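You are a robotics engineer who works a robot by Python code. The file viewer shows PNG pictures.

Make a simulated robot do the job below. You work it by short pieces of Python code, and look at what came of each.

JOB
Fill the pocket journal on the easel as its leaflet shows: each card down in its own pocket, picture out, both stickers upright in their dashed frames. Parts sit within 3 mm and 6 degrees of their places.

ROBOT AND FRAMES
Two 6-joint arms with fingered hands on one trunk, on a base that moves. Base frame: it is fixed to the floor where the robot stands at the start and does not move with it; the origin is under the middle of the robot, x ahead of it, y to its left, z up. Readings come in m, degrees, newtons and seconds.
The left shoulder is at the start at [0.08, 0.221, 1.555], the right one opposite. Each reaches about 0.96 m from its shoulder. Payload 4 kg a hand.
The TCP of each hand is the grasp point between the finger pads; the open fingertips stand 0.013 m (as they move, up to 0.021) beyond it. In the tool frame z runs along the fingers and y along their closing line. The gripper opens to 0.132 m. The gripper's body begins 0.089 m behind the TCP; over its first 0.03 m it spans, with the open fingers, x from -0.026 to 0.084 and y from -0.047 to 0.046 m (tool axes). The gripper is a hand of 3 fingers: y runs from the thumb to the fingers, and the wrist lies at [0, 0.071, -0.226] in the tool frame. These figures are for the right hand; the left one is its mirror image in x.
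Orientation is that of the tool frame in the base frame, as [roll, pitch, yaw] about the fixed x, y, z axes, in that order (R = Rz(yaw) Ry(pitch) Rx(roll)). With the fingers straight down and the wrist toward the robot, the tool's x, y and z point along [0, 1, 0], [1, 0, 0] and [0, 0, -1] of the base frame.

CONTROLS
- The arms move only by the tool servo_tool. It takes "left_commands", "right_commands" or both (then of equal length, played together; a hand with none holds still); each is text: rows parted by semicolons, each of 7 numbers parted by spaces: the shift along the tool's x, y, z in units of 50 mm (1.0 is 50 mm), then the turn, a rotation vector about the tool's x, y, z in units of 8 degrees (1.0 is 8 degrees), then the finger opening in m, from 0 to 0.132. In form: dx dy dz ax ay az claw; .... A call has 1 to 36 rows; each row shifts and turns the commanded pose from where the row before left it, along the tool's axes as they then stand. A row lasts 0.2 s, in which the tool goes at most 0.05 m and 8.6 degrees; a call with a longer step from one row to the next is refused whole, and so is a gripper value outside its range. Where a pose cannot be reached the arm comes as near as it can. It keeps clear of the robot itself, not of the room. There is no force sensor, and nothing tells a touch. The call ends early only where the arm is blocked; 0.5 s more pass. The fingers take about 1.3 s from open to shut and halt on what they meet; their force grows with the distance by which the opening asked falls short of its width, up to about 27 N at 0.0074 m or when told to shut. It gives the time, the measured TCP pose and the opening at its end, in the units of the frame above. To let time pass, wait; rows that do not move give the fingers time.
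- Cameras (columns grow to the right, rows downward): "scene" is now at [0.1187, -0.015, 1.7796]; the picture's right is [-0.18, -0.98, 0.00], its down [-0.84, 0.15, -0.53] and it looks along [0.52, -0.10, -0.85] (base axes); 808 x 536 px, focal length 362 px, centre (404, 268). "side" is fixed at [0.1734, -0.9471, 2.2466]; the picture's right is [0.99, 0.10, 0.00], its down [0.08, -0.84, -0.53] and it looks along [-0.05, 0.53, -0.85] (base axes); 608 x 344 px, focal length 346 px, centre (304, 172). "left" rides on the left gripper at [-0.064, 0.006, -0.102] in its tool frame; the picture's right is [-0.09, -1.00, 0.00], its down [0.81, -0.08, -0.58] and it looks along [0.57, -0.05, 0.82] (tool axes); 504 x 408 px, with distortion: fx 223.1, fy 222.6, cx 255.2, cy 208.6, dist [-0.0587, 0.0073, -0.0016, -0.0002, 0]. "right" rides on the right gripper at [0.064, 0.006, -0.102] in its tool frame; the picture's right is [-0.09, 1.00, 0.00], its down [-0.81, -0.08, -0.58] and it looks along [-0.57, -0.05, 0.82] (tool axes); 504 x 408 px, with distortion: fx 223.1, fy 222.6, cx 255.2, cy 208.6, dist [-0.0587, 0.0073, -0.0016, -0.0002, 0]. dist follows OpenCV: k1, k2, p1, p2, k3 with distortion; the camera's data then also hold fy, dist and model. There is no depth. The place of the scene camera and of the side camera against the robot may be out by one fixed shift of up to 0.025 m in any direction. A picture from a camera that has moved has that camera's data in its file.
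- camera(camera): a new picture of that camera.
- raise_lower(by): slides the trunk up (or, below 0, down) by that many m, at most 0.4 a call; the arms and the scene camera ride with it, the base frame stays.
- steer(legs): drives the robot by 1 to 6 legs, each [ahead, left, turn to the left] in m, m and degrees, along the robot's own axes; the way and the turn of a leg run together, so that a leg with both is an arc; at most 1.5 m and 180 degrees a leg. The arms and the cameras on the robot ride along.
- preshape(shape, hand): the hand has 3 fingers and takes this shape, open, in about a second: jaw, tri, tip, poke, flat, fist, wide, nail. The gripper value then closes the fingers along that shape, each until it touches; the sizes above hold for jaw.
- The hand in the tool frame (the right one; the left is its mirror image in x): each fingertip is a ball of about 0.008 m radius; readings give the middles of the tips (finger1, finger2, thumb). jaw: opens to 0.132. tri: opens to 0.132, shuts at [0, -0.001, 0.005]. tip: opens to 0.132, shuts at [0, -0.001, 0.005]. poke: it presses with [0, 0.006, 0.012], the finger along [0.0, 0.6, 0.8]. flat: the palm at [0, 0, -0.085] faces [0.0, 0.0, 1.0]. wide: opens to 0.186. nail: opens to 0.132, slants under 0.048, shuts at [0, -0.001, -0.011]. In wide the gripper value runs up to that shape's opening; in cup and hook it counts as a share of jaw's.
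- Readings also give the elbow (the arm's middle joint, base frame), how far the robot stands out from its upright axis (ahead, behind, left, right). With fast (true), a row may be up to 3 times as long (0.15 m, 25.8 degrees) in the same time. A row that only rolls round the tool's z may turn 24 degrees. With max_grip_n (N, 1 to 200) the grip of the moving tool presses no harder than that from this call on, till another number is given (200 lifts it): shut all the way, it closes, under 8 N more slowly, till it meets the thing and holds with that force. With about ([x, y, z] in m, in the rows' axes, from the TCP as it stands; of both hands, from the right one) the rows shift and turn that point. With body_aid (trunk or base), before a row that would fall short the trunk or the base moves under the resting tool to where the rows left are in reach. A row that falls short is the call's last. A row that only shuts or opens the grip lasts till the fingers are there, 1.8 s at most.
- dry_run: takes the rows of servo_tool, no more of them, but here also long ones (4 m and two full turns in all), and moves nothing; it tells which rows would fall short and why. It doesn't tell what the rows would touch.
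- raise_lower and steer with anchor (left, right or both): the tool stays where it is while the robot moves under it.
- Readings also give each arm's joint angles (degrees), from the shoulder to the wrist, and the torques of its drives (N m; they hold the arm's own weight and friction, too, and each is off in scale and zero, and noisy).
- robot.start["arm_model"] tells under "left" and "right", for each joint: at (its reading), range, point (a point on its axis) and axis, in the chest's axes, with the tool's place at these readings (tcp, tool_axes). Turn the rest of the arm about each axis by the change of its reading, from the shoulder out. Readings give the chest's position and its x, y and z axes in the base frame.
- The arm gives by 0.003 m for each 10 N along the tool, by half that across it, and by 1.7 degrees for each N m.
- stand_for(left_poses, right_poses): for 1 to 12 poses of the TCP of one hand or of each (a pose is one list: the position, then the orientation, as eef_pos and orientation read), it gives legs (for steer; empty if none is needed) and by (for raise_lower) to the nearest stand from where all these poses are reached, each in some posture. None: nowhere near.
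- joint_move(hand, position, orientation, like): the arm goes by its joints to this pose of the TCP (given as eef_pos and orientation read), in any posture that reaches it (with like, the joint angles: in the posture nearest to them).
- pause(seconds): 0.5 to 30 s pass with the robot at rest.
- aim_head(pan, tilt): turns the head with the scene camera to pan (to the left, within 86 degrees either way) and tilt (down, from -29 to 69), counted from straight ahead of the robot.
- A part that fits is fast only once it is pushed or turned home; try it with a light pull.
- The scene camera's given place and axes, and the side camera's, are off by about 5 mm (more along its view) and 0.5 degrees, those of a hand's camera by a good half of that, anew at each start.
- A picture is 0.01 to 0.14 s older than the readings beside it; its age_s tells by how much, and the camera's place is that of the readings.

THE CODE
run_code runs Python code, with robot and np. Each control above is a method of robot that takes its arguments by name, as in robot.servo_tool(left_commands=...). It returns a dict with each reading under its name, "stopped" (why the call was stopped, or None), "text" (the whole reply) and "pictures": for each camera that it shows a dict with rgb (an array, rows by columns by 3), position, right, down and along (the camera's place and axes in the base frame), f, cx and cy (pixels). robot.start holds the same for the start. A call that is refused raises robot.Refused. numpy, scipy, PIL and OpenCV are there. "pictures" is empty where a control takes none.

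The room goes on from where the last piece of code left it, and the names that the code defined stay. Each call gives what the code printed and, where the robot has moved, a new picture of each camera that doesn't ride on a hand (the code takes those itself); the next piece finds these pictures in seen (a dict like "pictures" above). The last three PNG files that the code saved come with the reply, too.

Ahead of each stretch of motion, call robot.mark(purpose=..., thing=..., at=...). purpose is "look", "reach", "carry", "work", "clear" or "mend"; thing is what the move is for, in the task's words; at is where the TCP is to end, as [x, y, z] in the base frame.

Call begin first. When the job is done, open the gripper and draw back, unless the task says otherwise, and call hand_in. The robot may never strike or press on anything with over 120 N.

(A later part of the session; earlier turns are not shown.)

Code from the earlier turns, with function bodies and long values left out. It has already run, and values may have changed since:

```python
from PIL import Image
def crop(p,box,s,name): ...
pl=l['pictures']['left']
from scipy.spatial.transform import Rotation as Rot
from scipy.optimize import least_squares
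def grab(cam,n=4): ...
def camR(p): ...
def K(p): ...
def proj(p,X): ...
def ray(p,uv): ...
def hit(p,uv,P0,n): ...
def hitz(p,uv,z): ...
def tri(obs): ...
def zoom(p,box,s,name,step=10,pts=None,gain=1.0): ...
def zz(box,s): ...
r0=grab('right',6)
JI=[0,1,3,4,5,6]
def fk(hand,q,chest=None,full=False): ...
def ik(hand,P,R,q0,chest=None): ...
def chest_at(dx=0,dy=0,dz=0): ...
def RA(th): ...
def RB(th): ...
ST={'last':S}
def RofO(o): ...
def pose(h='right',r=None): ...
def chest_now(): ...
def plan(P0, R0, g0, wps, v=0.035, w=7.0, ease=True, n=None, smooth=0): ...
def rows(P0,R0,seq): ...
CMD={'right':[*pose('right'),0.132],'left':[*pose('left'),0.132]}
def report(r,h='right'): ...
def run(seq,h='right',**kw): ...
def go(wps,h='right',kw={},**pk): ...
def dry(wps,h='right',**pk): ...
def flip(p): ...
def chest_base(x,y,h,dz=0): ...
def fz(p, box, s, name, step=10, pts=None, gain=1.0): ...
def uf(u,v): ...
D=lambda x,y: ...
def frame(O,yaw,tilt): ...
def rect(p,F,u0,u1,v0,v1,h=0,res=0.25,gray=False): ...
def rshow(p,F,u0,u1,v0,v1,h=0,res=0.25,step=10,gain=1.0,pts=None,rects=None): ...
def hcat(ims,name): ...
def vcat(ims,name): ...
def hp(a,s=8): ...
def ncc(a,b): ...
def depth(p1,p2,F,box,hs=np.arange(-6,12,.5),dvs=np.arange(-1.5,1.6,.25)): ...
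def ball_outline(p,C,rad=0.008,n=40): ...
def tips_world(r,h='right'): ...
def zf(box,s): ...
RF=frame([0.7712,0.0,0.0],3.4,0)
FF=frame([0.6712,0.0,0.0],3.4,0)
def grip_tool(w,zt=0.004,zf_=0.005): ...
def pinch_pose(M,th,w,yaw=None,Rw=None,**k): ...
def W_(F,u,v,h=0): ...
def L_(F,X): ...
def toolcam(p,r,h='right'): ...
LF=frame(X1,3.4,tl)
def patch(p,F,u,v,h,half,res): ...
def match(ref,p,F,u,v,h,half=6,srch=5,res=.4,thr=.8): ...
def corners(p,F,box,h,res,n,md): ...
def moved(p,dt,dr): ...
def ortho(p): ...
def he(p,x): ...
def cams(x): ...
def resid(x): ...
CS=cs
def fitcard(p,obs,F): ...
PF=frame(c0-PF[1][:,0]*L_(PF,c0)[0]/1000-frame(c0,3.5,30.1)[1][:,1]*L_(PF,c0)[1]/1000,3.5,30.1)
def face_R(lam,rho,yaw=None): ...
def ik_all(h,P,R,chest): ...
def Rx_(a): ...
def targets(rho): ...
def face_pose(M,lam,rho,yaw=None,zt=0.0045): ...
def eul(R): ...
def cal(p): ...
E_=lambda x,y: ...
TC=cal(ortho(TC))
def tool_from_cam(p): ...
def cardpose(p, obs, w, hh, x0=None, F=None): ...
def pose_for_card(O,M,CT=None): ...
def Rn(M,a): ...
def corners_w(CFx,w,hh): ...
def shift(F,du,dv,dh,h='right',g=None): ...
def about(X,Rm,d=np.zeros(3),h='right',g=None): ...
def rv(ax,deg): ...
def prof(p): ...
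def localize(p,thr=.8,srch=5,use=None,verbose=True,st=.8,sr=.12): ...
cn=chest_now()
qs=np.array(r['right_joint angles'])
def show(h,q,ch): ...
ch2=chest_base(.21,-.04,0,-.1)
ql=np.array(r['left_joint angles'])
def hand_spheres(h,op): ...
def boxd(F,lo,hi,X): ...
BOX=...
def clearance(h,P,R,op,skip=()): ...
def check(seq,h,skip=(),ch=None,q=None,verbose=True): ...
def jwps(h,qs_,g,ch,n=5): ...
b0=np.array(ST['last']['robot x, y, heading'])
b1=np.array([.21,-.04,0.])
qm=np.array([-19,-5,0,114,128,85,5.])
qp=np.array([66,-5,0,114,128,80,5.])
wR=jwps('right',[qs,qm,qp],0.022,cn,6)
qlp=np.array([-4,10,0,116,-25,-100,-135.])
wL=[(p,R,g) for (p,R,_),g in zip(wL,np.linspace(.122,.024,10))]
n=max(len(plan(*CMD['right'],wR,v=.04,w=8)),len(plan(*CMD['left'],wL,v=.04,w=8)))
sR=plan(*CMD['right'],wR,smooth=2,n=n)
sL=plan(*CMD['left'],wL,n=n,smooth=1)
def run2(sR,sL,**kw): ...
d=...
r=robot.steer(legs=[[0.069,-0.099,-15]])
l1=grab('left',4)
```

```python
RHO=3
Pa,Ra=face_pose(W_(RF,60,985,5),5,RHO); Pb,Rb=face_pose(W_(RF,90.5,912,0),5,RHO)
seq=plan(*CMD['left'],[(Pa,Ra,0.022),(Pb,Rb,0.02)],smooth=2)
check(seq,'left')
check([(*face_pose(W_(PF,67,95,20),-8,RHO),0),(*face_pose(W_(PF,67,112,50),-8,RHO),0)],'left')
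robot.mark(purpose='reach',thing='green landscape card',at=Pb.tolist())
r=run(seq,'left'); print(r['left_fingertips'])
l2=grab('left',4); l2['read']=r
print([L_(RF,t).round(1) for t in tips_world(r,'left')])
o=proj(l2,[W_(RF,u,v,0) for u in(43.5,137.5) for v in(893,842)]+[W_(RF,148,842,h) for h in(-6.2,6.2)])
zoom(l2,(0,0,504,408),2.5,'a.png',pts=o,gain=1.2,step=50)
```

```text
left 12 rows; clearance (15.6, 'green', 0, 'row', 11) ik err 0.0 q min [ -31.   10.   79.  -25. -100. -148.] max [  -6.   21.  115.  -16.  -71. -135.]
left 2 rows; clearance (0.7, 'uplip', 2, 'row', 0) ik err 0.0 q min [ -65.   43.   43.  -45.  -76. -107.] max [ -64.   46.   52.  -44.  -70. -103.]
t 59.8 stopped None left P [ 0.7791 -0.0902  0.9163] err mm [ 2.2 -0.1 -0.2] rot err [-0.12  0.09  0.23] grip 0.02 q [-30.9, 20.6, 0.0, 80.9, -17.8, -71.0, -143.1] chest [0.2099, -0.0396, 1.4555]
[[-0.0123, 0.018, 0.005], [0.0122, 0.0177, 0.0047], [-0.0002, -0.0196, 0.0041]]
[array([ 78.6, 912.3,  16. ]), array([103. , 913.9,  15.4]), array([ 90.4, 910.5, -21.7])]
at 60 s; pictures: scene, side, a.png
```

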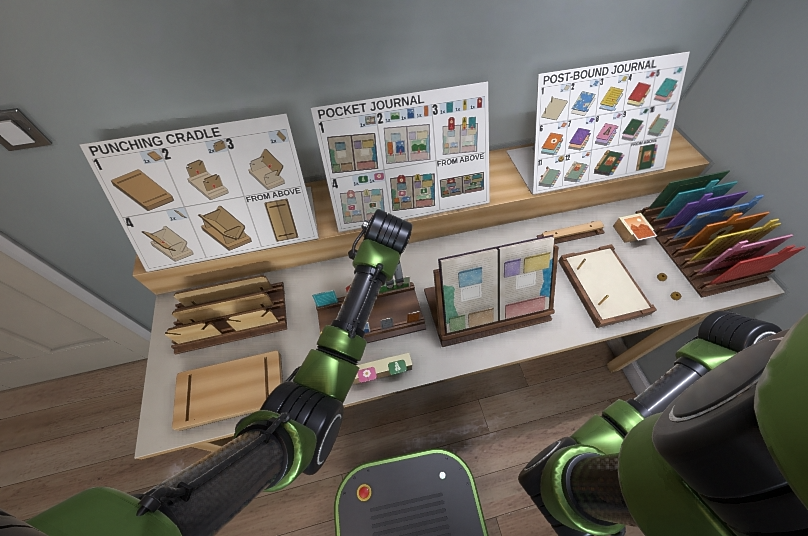

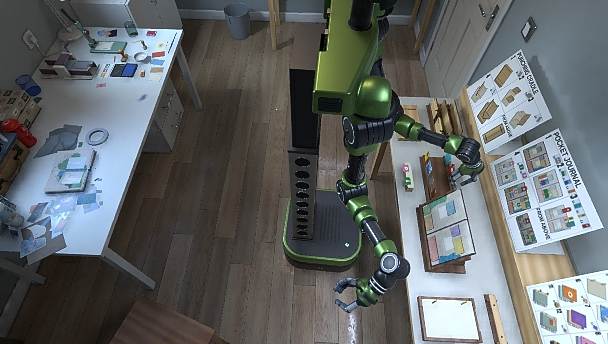

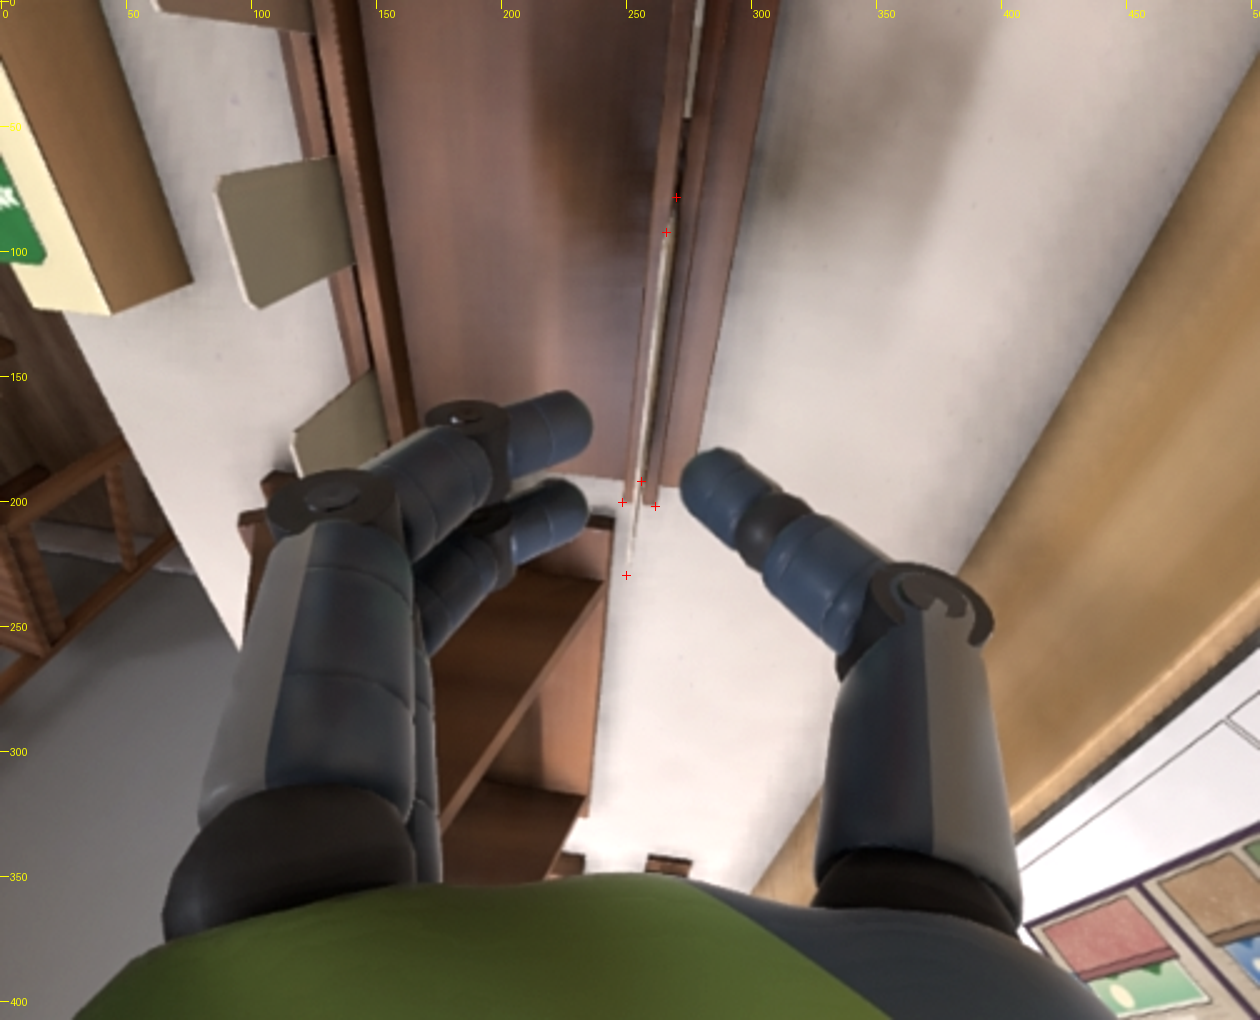

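```python
rawL=[toolcam(p,p['read'],'left') for p in (l1,l2)]
for t in rawL: print(t['position'],t['along'])
TL0=dict(rawL[0]); TL0['position']=np.array([-.0642,.0062,-.1021])
for k in('right','down','along'): TL0[k]=np.mean([t[k] for t in rawL],0)
TL0=ortho(TL0)
print(L_(RF,l2['position']))
tl=dict(TL0); tl['rgb']=l2['rgb']
o=np.vstack([ball_outline(tl,np.array(t),n=14) for t in l2['read']['left_fingertips']])
zoom(l2,(205,145,305,245),10,'a.png',pts=o,gain=1.4)
zoom(l2,(240,30,300,130),9,'b.png',gain=1.4)
```

```text
[-0.0648  0.0068 -0.1025] [ 0.5732 -0.0523  0.8178]
[-0.0632  0.007  -0.1015] [ 0.573  -0.0531  0.8178]
[  21.8704 1014.4      -3.9098]
at 60 s; pictures: a.png, b.png
```

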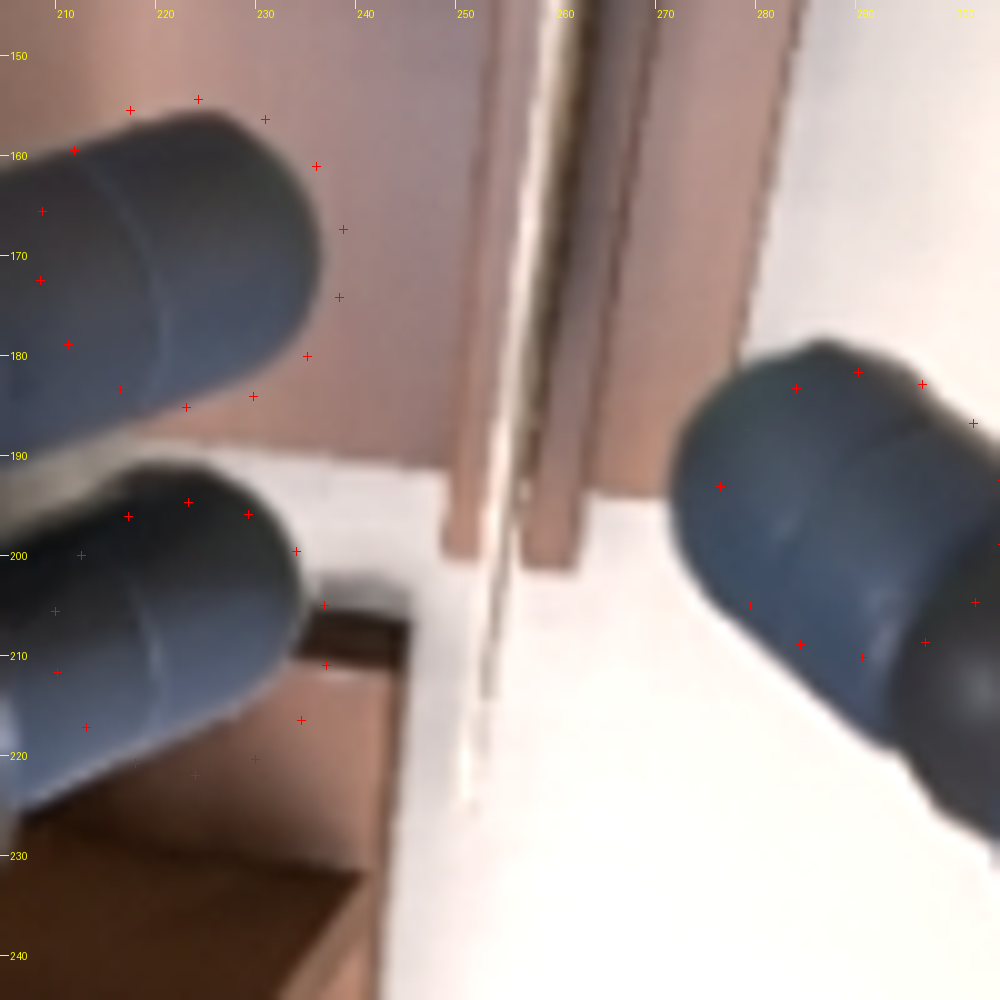

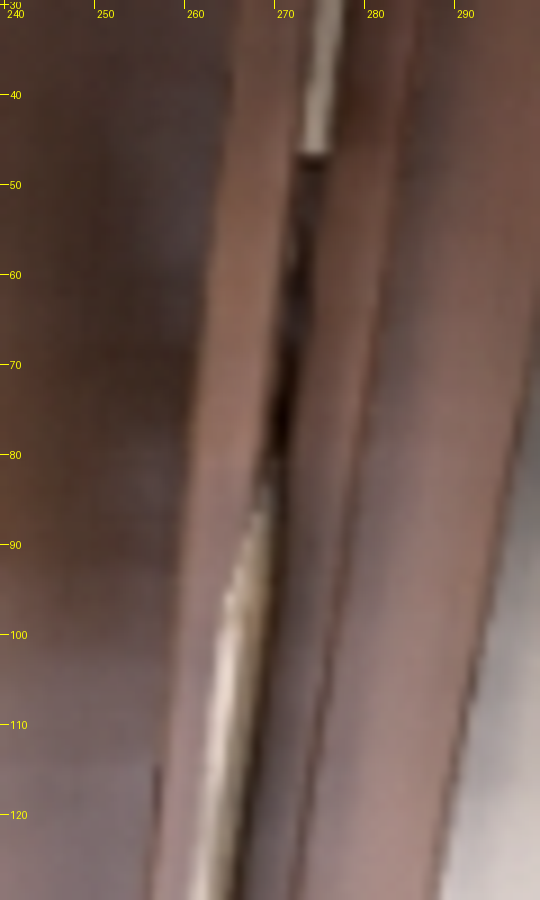

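```python
print(L_(RF,hitz(l2,(273.8,46.5),.842)),L_(RF,hitz(l2,(268.5,83),.842)),L_(RF,hitz(l2,(265.5,95),.893)),L_(RF,hitz(l2,(251.5,226),.893)))
Pg,Rg=face_pose(W_(RF,91.5,881,0),5,RHO)
robot.mark(purpose='reach',thing='green landscape card',at=Pg.tolist())
seq=plan(*CMD['left'],[(Pg,Rg,0.012)],v=0.013)+[(Pg,Rg,0.012),(Pg,Rg,0.0)]
r=run(seq,'left',max_grip_n=5); print(r['left_fingertips'])
l3=grab('left',3); l3['read']=r
robot.mark(purpose='carry',thing='green landscape card',at=(Pg+[0,0,.022]).tolist())
r=go([(Pg+[0,0,.022],Rg,0.0)],'left',v=0.004); print(r['left_fingertips'])
l4=grab('left',3); l4['read']=r
hcat([zoom(p,(200,20,320,290),4,None,gain=1.2) for p in (l3,l4)],'a.png')
```

```text
[ 25.1024 842.       0.0255] [ 46.4509 842.       0.63  ] [ 44.7219 893.       0.0654] [133.6548 893.      -0.725 ]
t 62.1 stopped None left P [ 0.7771 -0.0924  0.8855] err mm [ 0.1 -1.3  0. ] rot err [-0.12  0.09  0.23] grip 0.0 q [-31.0, 20.2, 0.0, 76.4, -18.4, -66.4, -141.3] chest [0.2099, -0.0395, 1.4555]
[[-0.0114, 0.007, 0.0051], [0.0117, 0.0072, 0.0057], [0.0, -0.008, 0.0038]]
t 63.9 stopped None left P [ 0.7784 -0.0904  0.9076] err mm [1.4 0.7 0.1] rot err [-0.12  0.09  0.23] grip 0.0 q [-31.0, 20.3, 0.0, 79.8, -18.0, -69.7, -142.5] chest [0.2098, -0.0395, 1.4555]
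[[-0.0114, 0.007, 0.0051], [0.0117, 0.0072, 0.0057], [0.0, -0.008, 0.0038]]
at 64 s; pictures: scene, side, a.png
```

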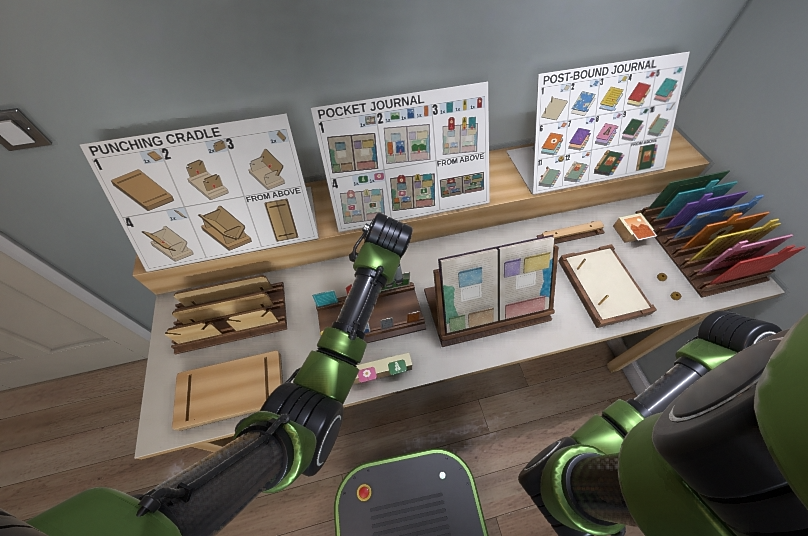

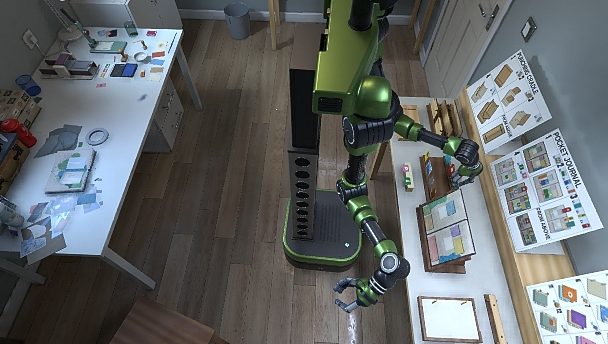

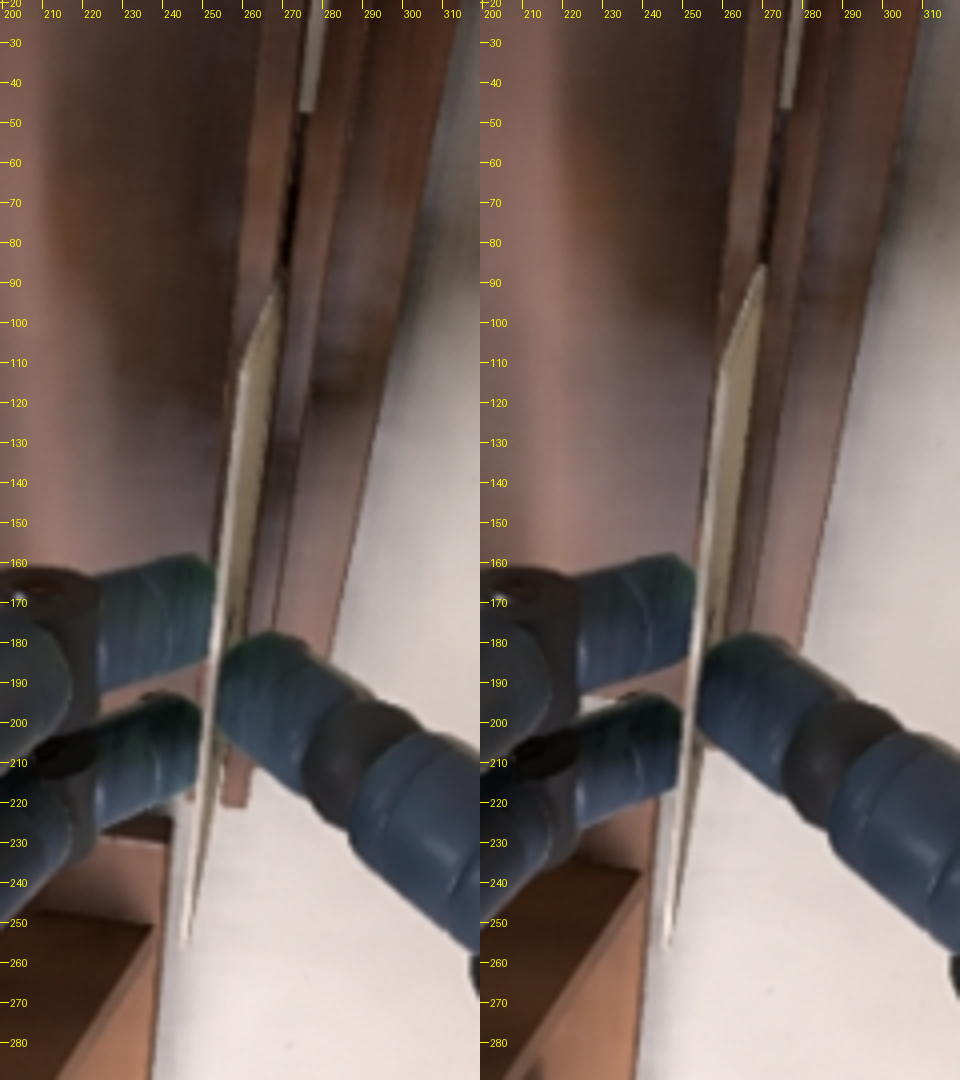

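```python
# left camera mount: shift it so that the fingertips fall where they are seen
HEL=np.array([1.6,1.3,0,0,0,0.])
TL=he(TL0,HEL)
hcat([zoom(l4,(250,75,285,125),14,None,gain=1.5,step=5),zoom(l4,(230,215,265,265),14,None,gain=1.0,step=5)],'a.png')
ims=[rshow(CS['C'],PF,-135,-5,-2,52,h=3,res=.11,step=5,gain=1.2),rshow(CS['B'],PF,0,130,-2,52,h=3,res=.11,step=5,gain=1.2)]
vcat(ims,'b.png')
ims=[rshow(CS['C'],PF,-135,-5,112,168,h=3,res=.11,step=5,gain=1.2),rshow(CS['B'],PF,0,130,112,168,h=3,res=.11,step=5,gain=1.2)]
vcat(ims,'c.png')
```

```text
at 64 s; pictures: a.png, b.png, c.png
```

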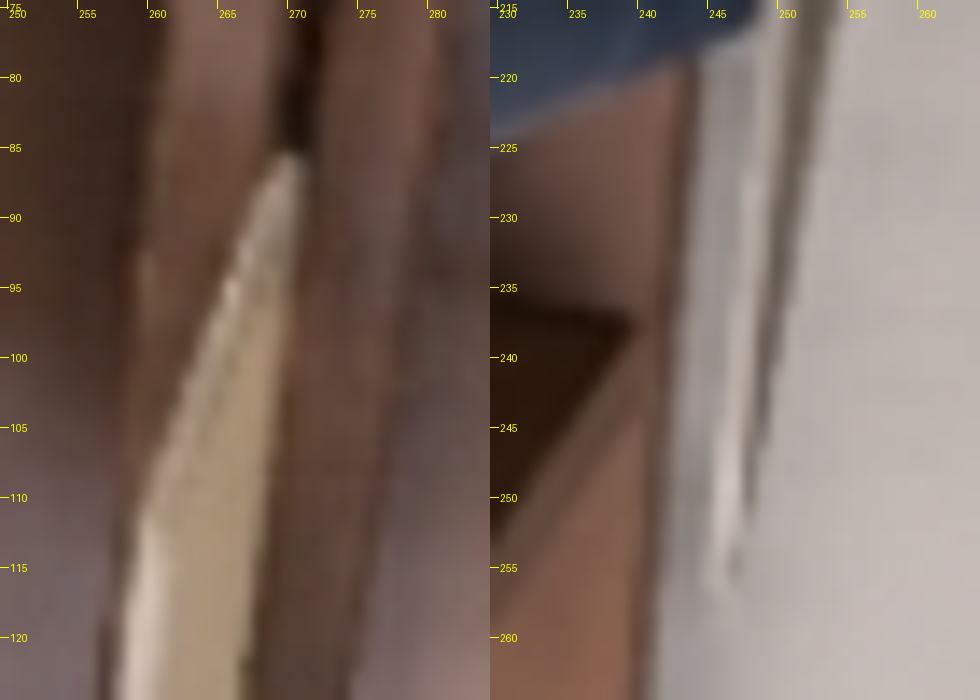

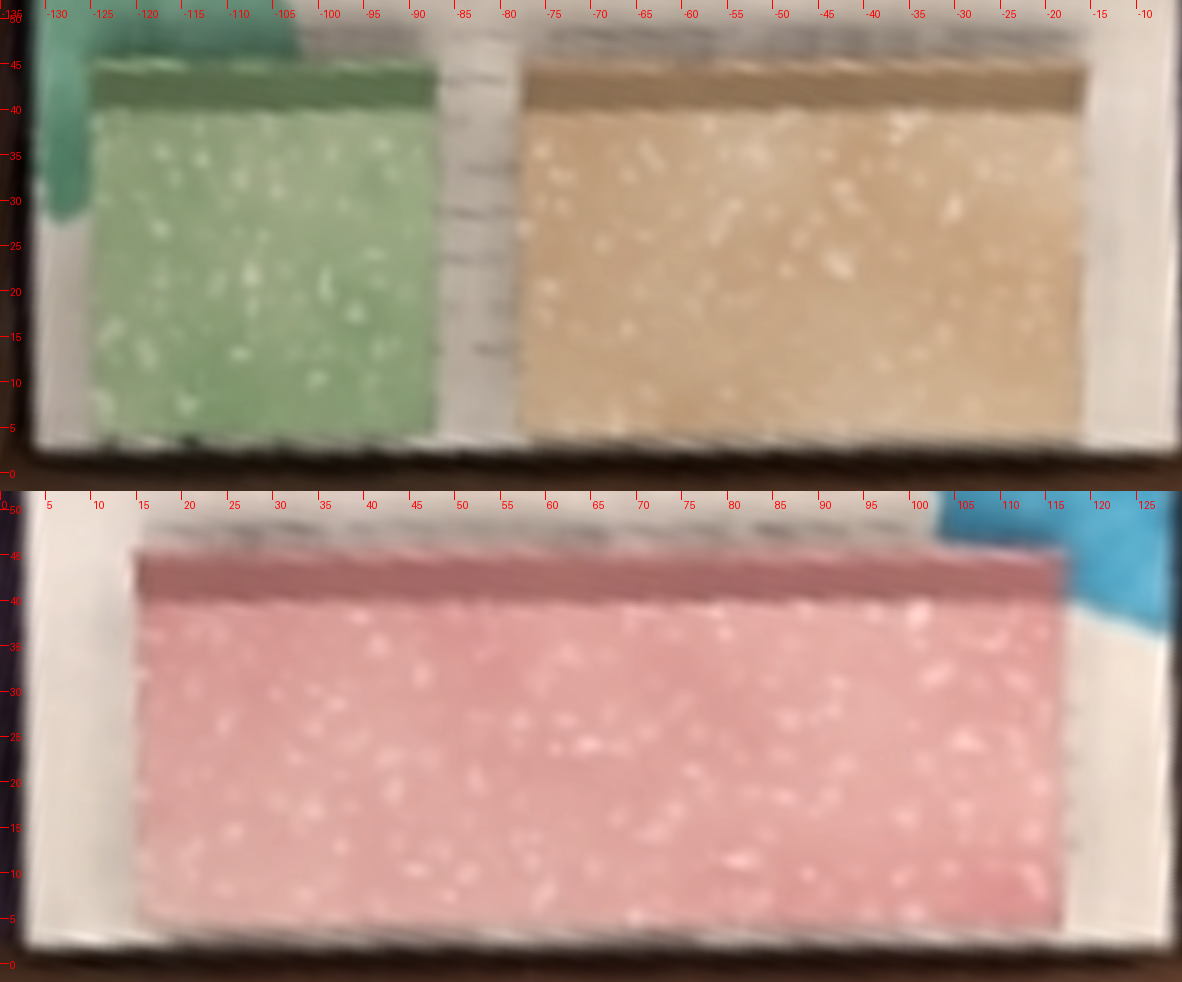

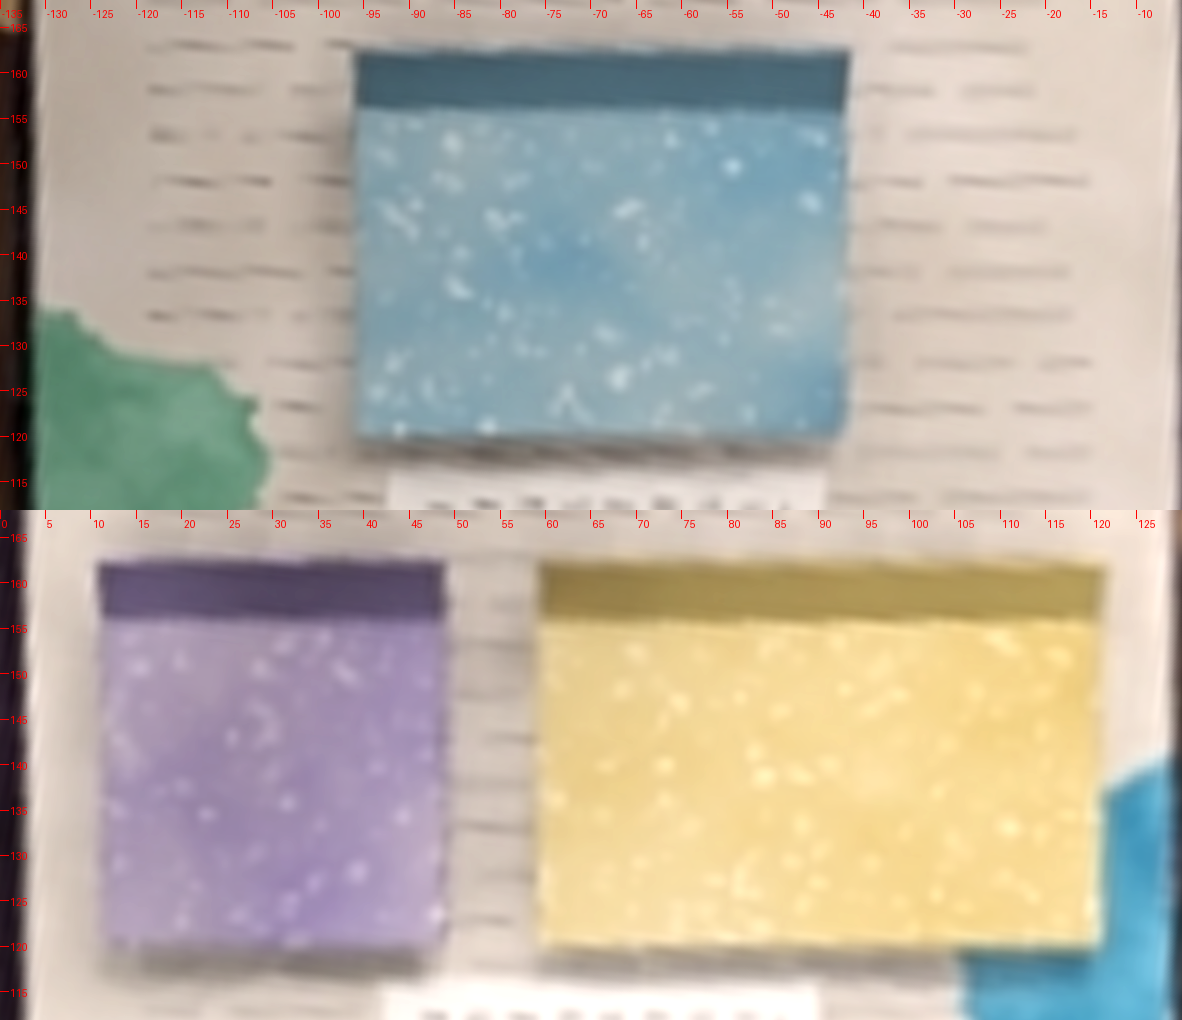

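```python
POCK={'green':(66,40,94,62.5),'blue':(-47,40,54,64),'orange':(-106,40,30,62),'teal':(90,156,54,72),'yellow':(30,156,30,74),'red':(-69,156,46,82)}
def inhand(cam,obs,w,hh,Rc0,top0,L=None,sig=(1.5,1.2,.7,4,1.,1.)):
    # card frame (origin top middle, mid thickness) in the tool, from corner pixels and priors
    L=L or {'TL':(-w/2,0,0),'TR':(w/2,0,0),'BL':(-w/2,-hh,0),'BR':(w/2,-hh,0)}
    Lp=np.array([L[k] for k in obs],float); uv=np.array(list(obs.values())); piv=np.array([0,0,.0045])
    def mk(y):
        Rd=Rc0@Rot.from_rotvec(np.radians(y[3:])).as_matrix()@Rc0.T
        return piv+Rd@(top0+Rc0@y[:3]/1000-piv),Rd@Rc0
    def f(y):
        o,Rc=mk(y); return np.r_[(proj(cam,o+Lp@Rc.T/1000)-uv).ravel()/.5,y/np.array(sig)]
    s=least_squares(f,np.zeros(6)); print('in hand',s.x.round(1),'res',(s.fun[:2*len(uv)]*.5).round(1))
    return mk(s.x)
Rc0=Rg.T@RF[1]; top0=np.array([0,0,.0045])+Rc0@np.array([0,.012,0])
CH=inhand(TL,{'BL':(270.2,85.3),'TL':(260.6,111.8),'TR':(246.2,257)},94,62.5,Rc0,top0,sig=(3,2,1,4,2,2))
def tilted(alpha): return PF[1]@Rx_(alpha)     # card axes, top leaning off the page by alpha
def place_pose(CH,hh,u,v,h,alpha):
    M=tilted(alpha); return pose_for_card(W_(PF,u,v,h)+M@np.array([0,hh/1000,0]),M,CH)
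Pp,Rp=place_pose(CH,62.5,66,50,7,44); print('E',np.degrees(np.arcsin(-Rp[:,2]@PF[1][:,2])),Pp)
P0,R0,_=CMD['left']
w_=[(P0+[-.01,.012,.05],R0,0.),(*face_pose(W_(RF,70,975,130),0,RHO),0.),(*place_pose(CH,62.5,-110,60,55,38),0.),(*place_pose(CH,62.5,50,58,35,44),0.),(Pp,Rp,0.)]
seq=plan(*CMD['left'],w_,smooth=2,v=.035)
def cardclear(seq,CH,w,hh,skip=()):
    g=np.array([[u,v,0] for u in np.linspace(-w/2,w/2,9) for v in np.linspace(-hh,0,5)])/1000; best=(1e9,)
    for i,(P,R,_) in enumerate(seq):
        X=P+(CH[0]+g@CH[1].T)@R.T
        for k,b in BOX.items():
            if k in skip: continue
            d=boxd(*b,X).min()
            if d<best[0]: best=(round(float(d),1),k,i)
    return best
BOX.pop('green',None)
check(seq,'left'); print(cardclear(seq[:-3],CH,94,62.5),cardclear(seq,CH,94,62.5))
```

```text
in hand [ 2.5 -4.7 -0.4  1.3  0.2 -1. ] res [-0.  -0.2 -0.  -0.  -0.1  0.3]
E 37.53956851759331 [ 0.6423 -0.3917  0.9685]
left 19 rows; clearance (26.3, 'uplip', 2, 'row', 18) ik err 0.0 q min [ -66.    6.   52.  -44.  -90. -145.] max [ -31.   41.  111.  -17.  -71. -105.]
(19.7, 'red', 2) (5.0, 'lowpk', 18)
at 64 s; pictures: none, as the robot has not moved
```

```python
lm=pl['rgb'][:,::-1]
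hcat([zoom(r0['rgb'],(340,130,504,330),4,None,gain=1.8),zoom(lm,(340,130,504,330),4,None,gain=1.8)],'a.png')
hcat([zoom(r0['rgb'],(40,170,170,380),4,None,gain=1.8),zoom(lm,(40,170,170,380),4,None,gain=1.8)],'b.png')
```

```text
at 64 s; pictures: a.png, b.png
```

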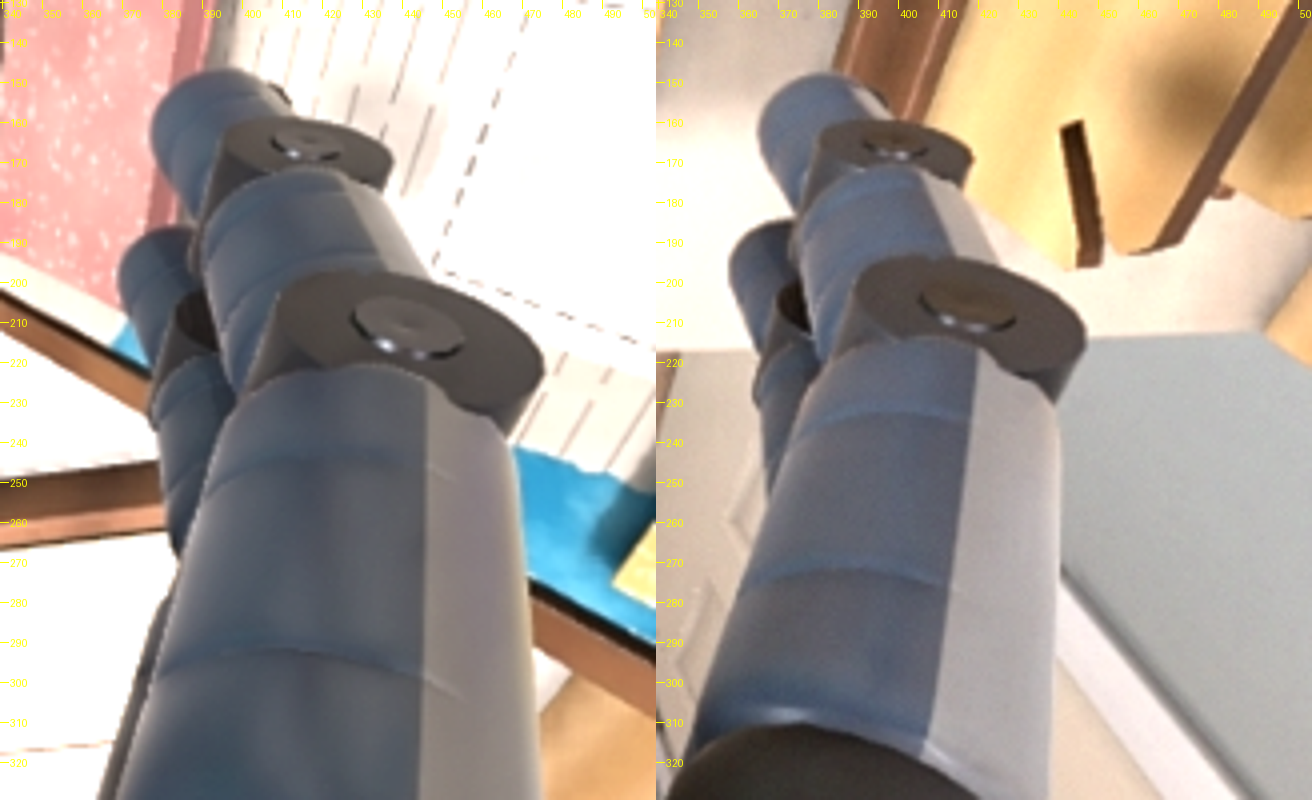

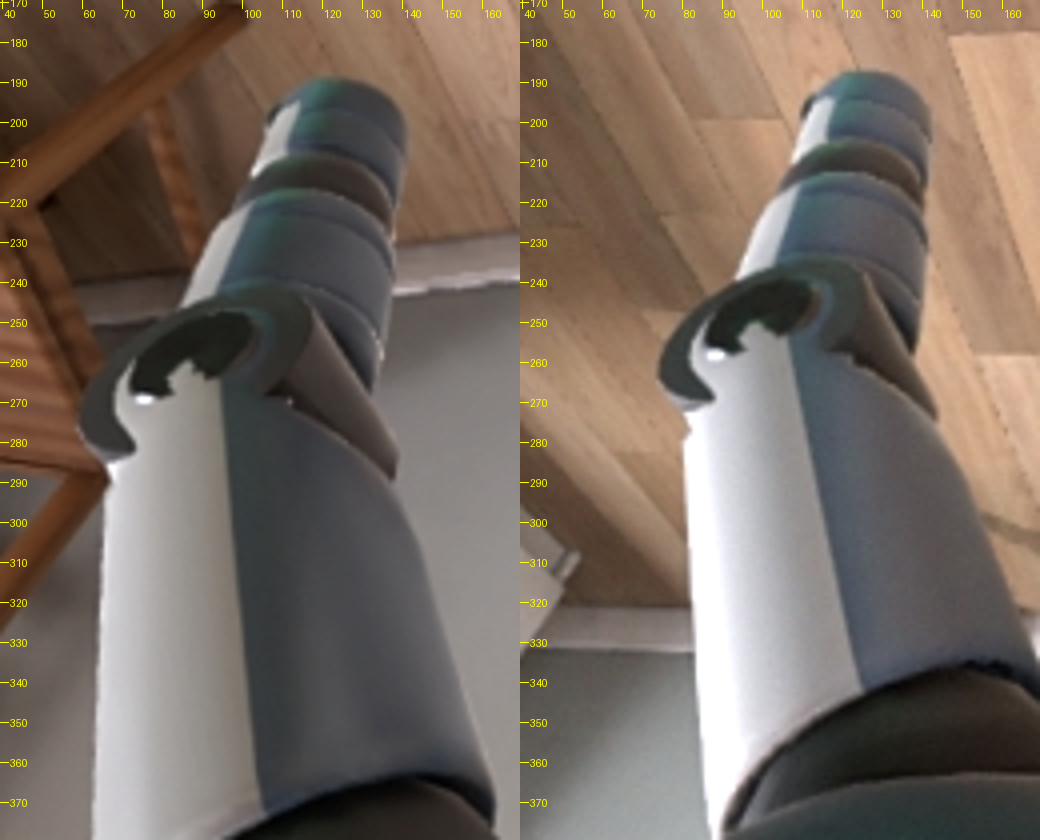

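```python
za=zz((340,130),4); zb=zz((40,170),4)
M_=[(za(408,323),za(968-656,300),.0225),(za(308,143),za(895-656,142),.021),(za(428,398),za(980-656,362),.021),(za(152,130),za(759-656,130),.012),(za(118,272),za(729-656,268),-.012),(za(544,365),za(1087-656,335),.022),
(zb(145,398),zb(716-520,355),.011),(zb(186,362),zb(752-520,322),.011),(zb(406,130),zb(931-520,125),0),(zb(264,812),zb(862-520,690),.009),(zb(79,430),zb(660-520,378),.010)]
X3=np.array([hit(TC,a,[xx,0,0],[1,0,0]) for a,b,xx in M_])*[-1,1,1]; uvL=np.array([(503-b[0],b[1]) for a,b,xx in M_])
s=least_squares(lambda y:np.r_[(proj(he(TL0,y),X3)-uvL).ravel()/.7,y[3:]/.3],np.zeros(6)); print(s.x.round(2),(s.fun[:-3]*.7).round(1))
HEL=s.x; TL=he(TL0,HEL); print(TL['position'])
def calL(p): return he(p,HEL)
c2=calL(l2)
print(L_(RF,hitz(c2,(273.8,46.5),.842)),L_(RF,hitz(c2,(268.5,83),.842)),L_(RF,hitz(c2,(265.5,95),.893)),L_(RF,hitz(c2,(251.5,226),.893)),L_(RF,hitz(c2,(255,201),.842)))
CH=inhand(TL,{'BL':(270.2,85.3),'TL':(260.6,111.8),'TR':(246.2,257)},94,62.5,Rc0,top0,sig=(3,2,1,4,2,2))
```

```text
[ 1.11  2.01 -7.63  0.29 -0.12 -0.05] [-0.2 -0.2  0.3  0.1 -0.7  0.3  0.8  0.4  0.7 -0.7  0.2 -0.1 -1.  -0.6 -0.7 -0.1 -0.7 -1.4  1.1  0.6 -0.   0.8]
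[-0.067   0.0053 -0.1095]
[ 21.1238 842.      -0.7914] [ 43.3386 842.      -0.1415] [ 42.1764 893.      -0.801 ] [135.837  893.      -1.5511] [148.4498 842.      -0.5792]
in hand [-2.1  0.9  0.1  1.2  0.2 -1.2] res [-0.   0.1  0.  -0.   0.  -0.1]
at 64 s; pictures: none, as the robot has not moved
```

```python
Pp,Rp=place_pose(CH,62.5,66,51,6,45); print('E',np.degrees(np.arcsin(-Rp[:,2]@PF[1][:,2])),Pp)
w_=[(P0+[-.01,.012,.05],R0,0.),(*face_pose(W_(RF,70,975,130),0,RHO),0.),(*place_pose(CH,62.5,-110,60,55,38),0.),(*place_pose(CH,62.5,50,58,35,45),0.),(Pp,Rp,0.)]
seq=plan(*CMD['left'],w_,smooth=2,v=.033)
check(seq,'left'); print(cardclear(seq,CH,94,62.5))
robot.mark(purpose='carry',thing='green landscape card',at=Pp.tolist())
r=run(seq,'left')
l5=calL(grab('left',4)); l5['read']=r
q5=localize(l5,thr=.75)
def pocket_pts(uc,vr,w): 
    a,b=uc-w/2-4,uc+w/2+4
    return [W_(PF,u,v,h) for u in(a,b) for v,h in((vr,3),(vr+6.6,6),(vr,0),(vr-36,3))]
zoom(q5,(0,0,504,408),2.5,'a.png',pts=proj(q5,pocket_pts(66,40,94)),gain=1.0,step=50)
zoom(q5,(225,55,305,130),12,'b.png',pts=proj(q5,pocket_pts(66,40,94)),gain=1.0,step=5)
```

```text
E 38.663964486105876 [ 0.6448 -0.3961  0.9633]
left 20 rows; clearance (22.4, 'uppk', 1, 'row', 19) ik err 0.0 q min [ -67.    6.   50.  -46.  -89. -145.] max [ -31.   42.  111.  -17.  -70. -103.]
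(6.0, 'lowpk', 19)
t 68.6 stopped None left P [ 0.6451 -0.3971  0.9638] err mm [ 0.3 -1.   0.5] rot err [0.07 0.12 0.3 ] grip 0.0 q [-66.0, 41.2, 0.0, 51.5, -45.5, -73.5, -103.3] chest [0.2098, -0.0436, 1.4551]
loc n 20 [-0.31  0.76 -0.29 -0.35  0.07  0.18] sd [0.25 0.34 0.19] med 0.2
at 69 s; pictures: scene, side, a.png, b.png
```

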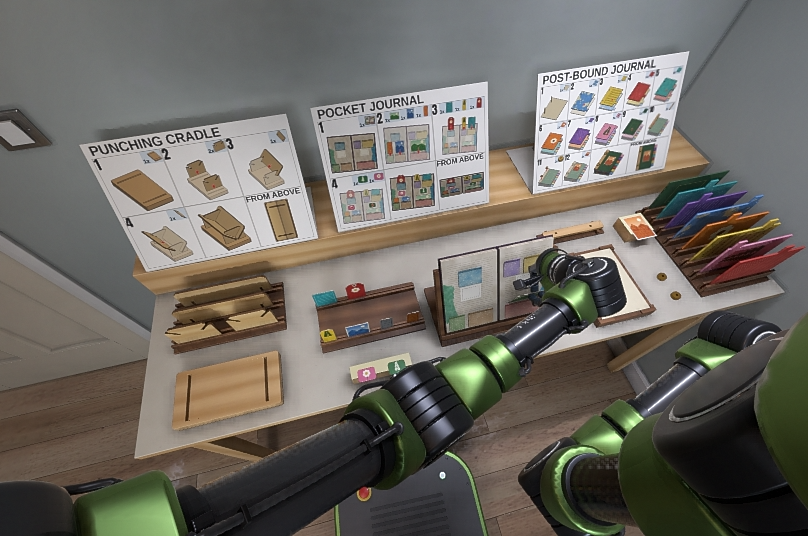

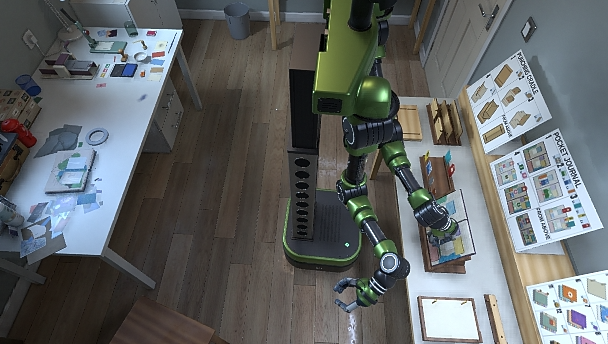

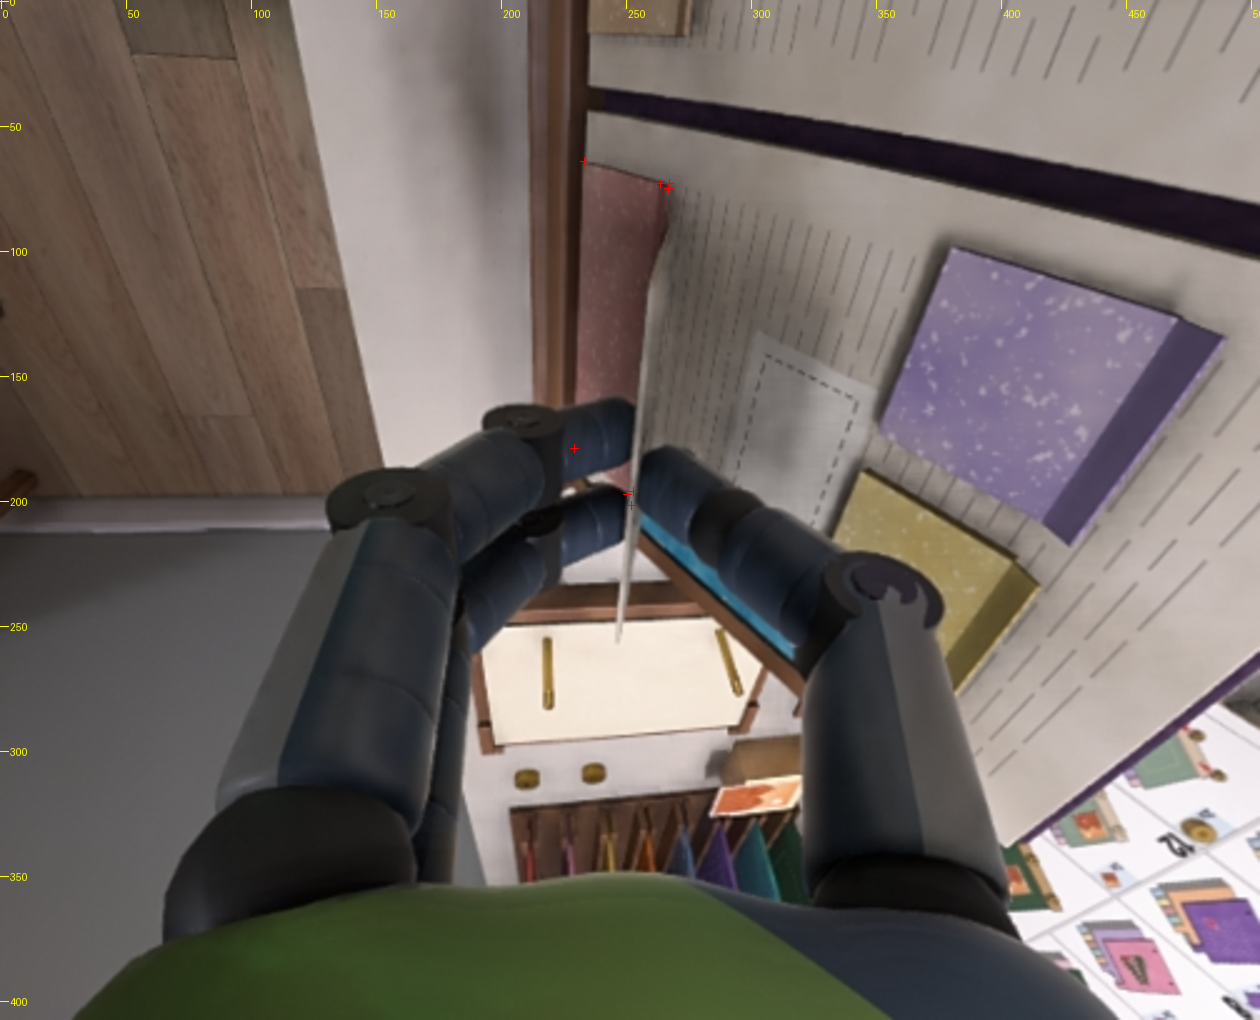

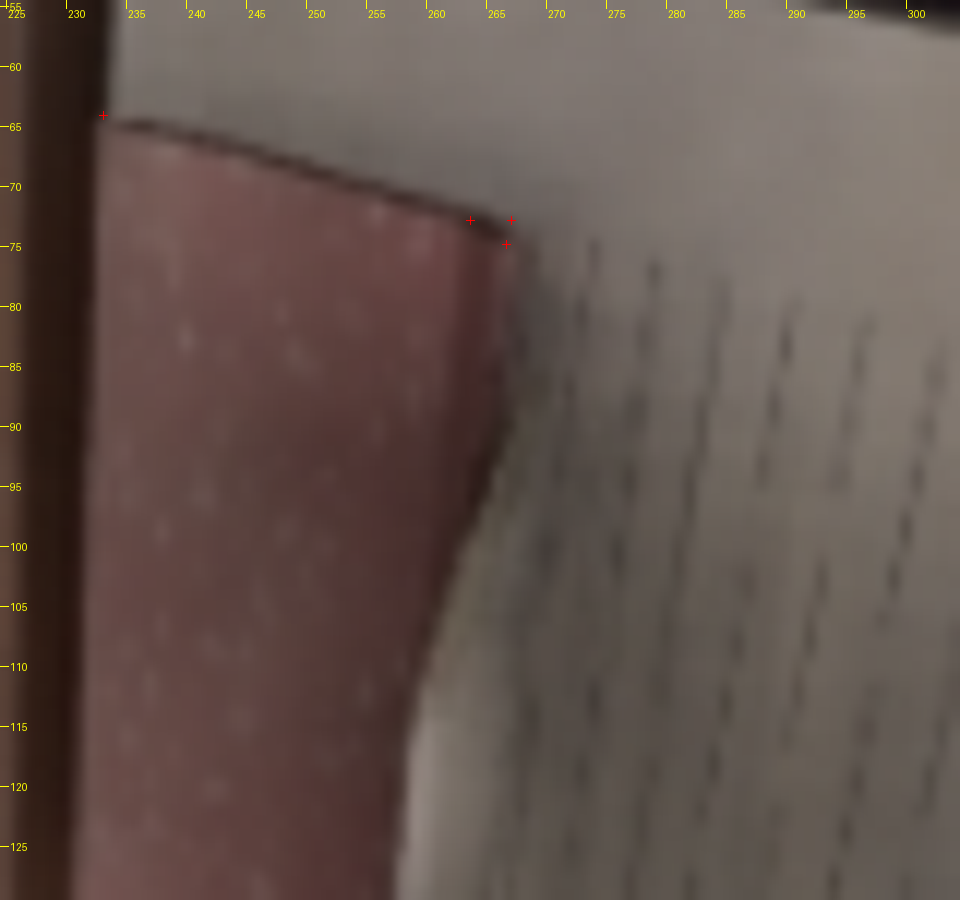

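```python
def toolL(p):
    R=camR(ortho(p)).T@camR(TL); return p['position']-R@TL['position'],R
def card_now(p,CH,w,hh,tf=toolL,F=None):
    Pt,Rt=tf(p); c=(Pt+Rt@CH[0],Rt@CH[1]); cw=corners_w(c,w,hh)
    print({k:L_(F or PF,v).round(1).tolist() for k,v in cw.items()}); return c,cw
q5=localize(l5,thr=.7,st=1.5,sr=.3)
c,cw=card_now(q5,CH,94,62.5)
Pt,Rt=toolL(q5); print('thumb',L_(PF,Pt+Rt@[0,-.008,.004]),'tcp-cmd',L_(PF,Pt)-L_(PF,CMD['left'][0]))
a=q5['rgb'].astype(float); a=np.clip((a-50)*3,0,255).astype(np.uint8)
o=proj(q5,list(cw.values()))
hcat([zoom(a,(250,65,290,125),12,None,step=5),zoom(a,(250,65,290,125),12,None,step=5,pts=o),zoom(q5,(235,215,260,275),12,None,step=5,pts=o)],'a.png')
```

```text
loc n 20 [-0.31  0.78 -0.3  -0.37  0.08  0.19] sd [0.27 0.35 0.2 ] med 0.18
{'TL': [20.1, 94.6, 49.6], 'TR': [114.0, 95.7, 49.2], 'BL': [20.4, 50.4, 5.4], 'BR': [114.4, 51.5, 5.1]}
thumb [69.1286 91.5211 34.3349] tcp-cmd [ 1.0853 -0.0277 -0.776 ]
at 69 s; pictures: a.png
```

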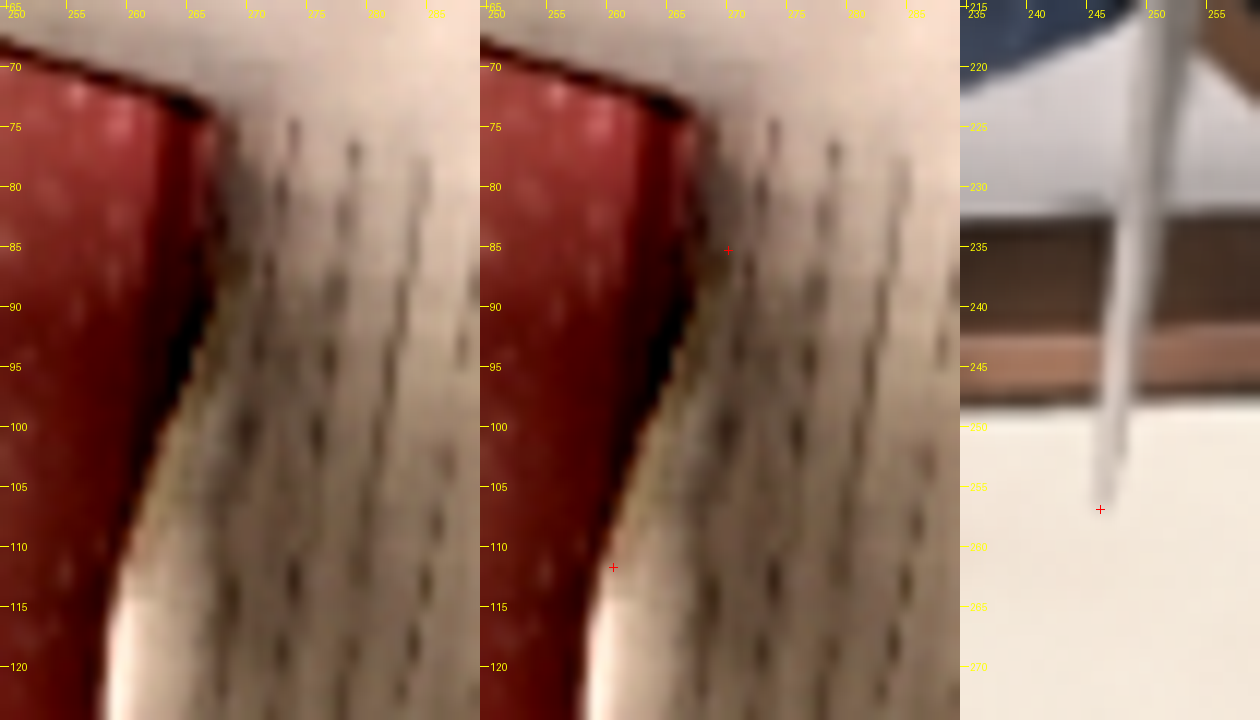

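```python
def pinch_path(p,CH,w,hh,uc,vr,stages,h='left',tf=None):
    # stages: (alpha, v of the bottom edge, extra h); returns waypoints for the tool with its orientation kept
    Pt,Rt=(tf or toolL)(p); c=(Pt+Rt@CH[0],Rt@CH[1]); pin=Pt+Rt@np.array([0,0,.0045])
    Lp=L_(c,pin)[1]+hh; lp=L_(PF,pin); du=uc-L_(PF,W_(c,0,-hh))[0]; out=[]
    for al,v,dh in stages:
        a=np.radians(al); out.append(shift(PF,du,vr+v+Lp*np.cos(a)-lp[1],.5+dh+Lp*np.sin(a)-lp[2],h))
    print('L',round(Lp,1),'du',round(du,1)); return out
w_=pinch_path(q5,CH,94,62.5,65.8,40,[(45,9.5,1.0),(43,6,0),(39,2.4,0),(33,1.2,0),(27,0.3,0)])
seq=plan(*CMD['left'],w_,v=.0035); check(seq,'left')
robot.mark(purpose='work',thing='green landscape card',at=seq[-1][0].tolist())
r=run(seq,'left')
l6=calL(grab('left',4)); l6['read']=r
q6=localize(l6,thr=.7,st=1.5,sr=.3); c,cw=card_now(q6,CH,94,62.5)
Pt,Rt=toolL(q6); print('pinch',L_(PF,Pt+Rt@[0,0,.0045]))
zoom(q6,(150,20,400,290),4,'a.png',pts=proj(q6,pocket_pts(66,40,94)),gain=1.4,step=20)
zoom(q6,(225,55,305,130),12,'b.png',pts=proj(q6,pocket_pts(66,40,94)+[W_(PF,19,40.3,.7)]),gain=2,step=5)
```

```text
L 49.6 du -1.6
left 8 rows; clearance (5.1, 'uppk', 1, 'row', 7) ik err 0.0 q min [ -66.   41.   47.  -46.  -73. -104.] max [ -64.   42.   51.  -45.  -70. -103.]
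t 70.4 stopped None left P [ 0.6592 -0.395   0.955 ] err mm [ 0.4 -1.3  1.7] rot err [0.07 0.12 0.3 ] grip 0.0 q [-64.9, 42.4, 0.0, 47.9, -45.8, -70.9, -102.3] chest [0.2097, -0.0435, 1.4551]
loc n 18 [-1.06  0.14  0.15 -0.56 -0.02  0.12] sd [0.2  0.26 0.16] med 0.21
{'TL': [19.1, 93.4, 33.7], 'TR': [113.1, 94.6, 33.4], 'BL': [19.6, 49.2, -10.5], 'BR': [113.6, 50.4, -10.8]}
pinch [68.3384 84.9863 24.3635]
at 70 s; pictures: scene, side, a.png, b.png
```

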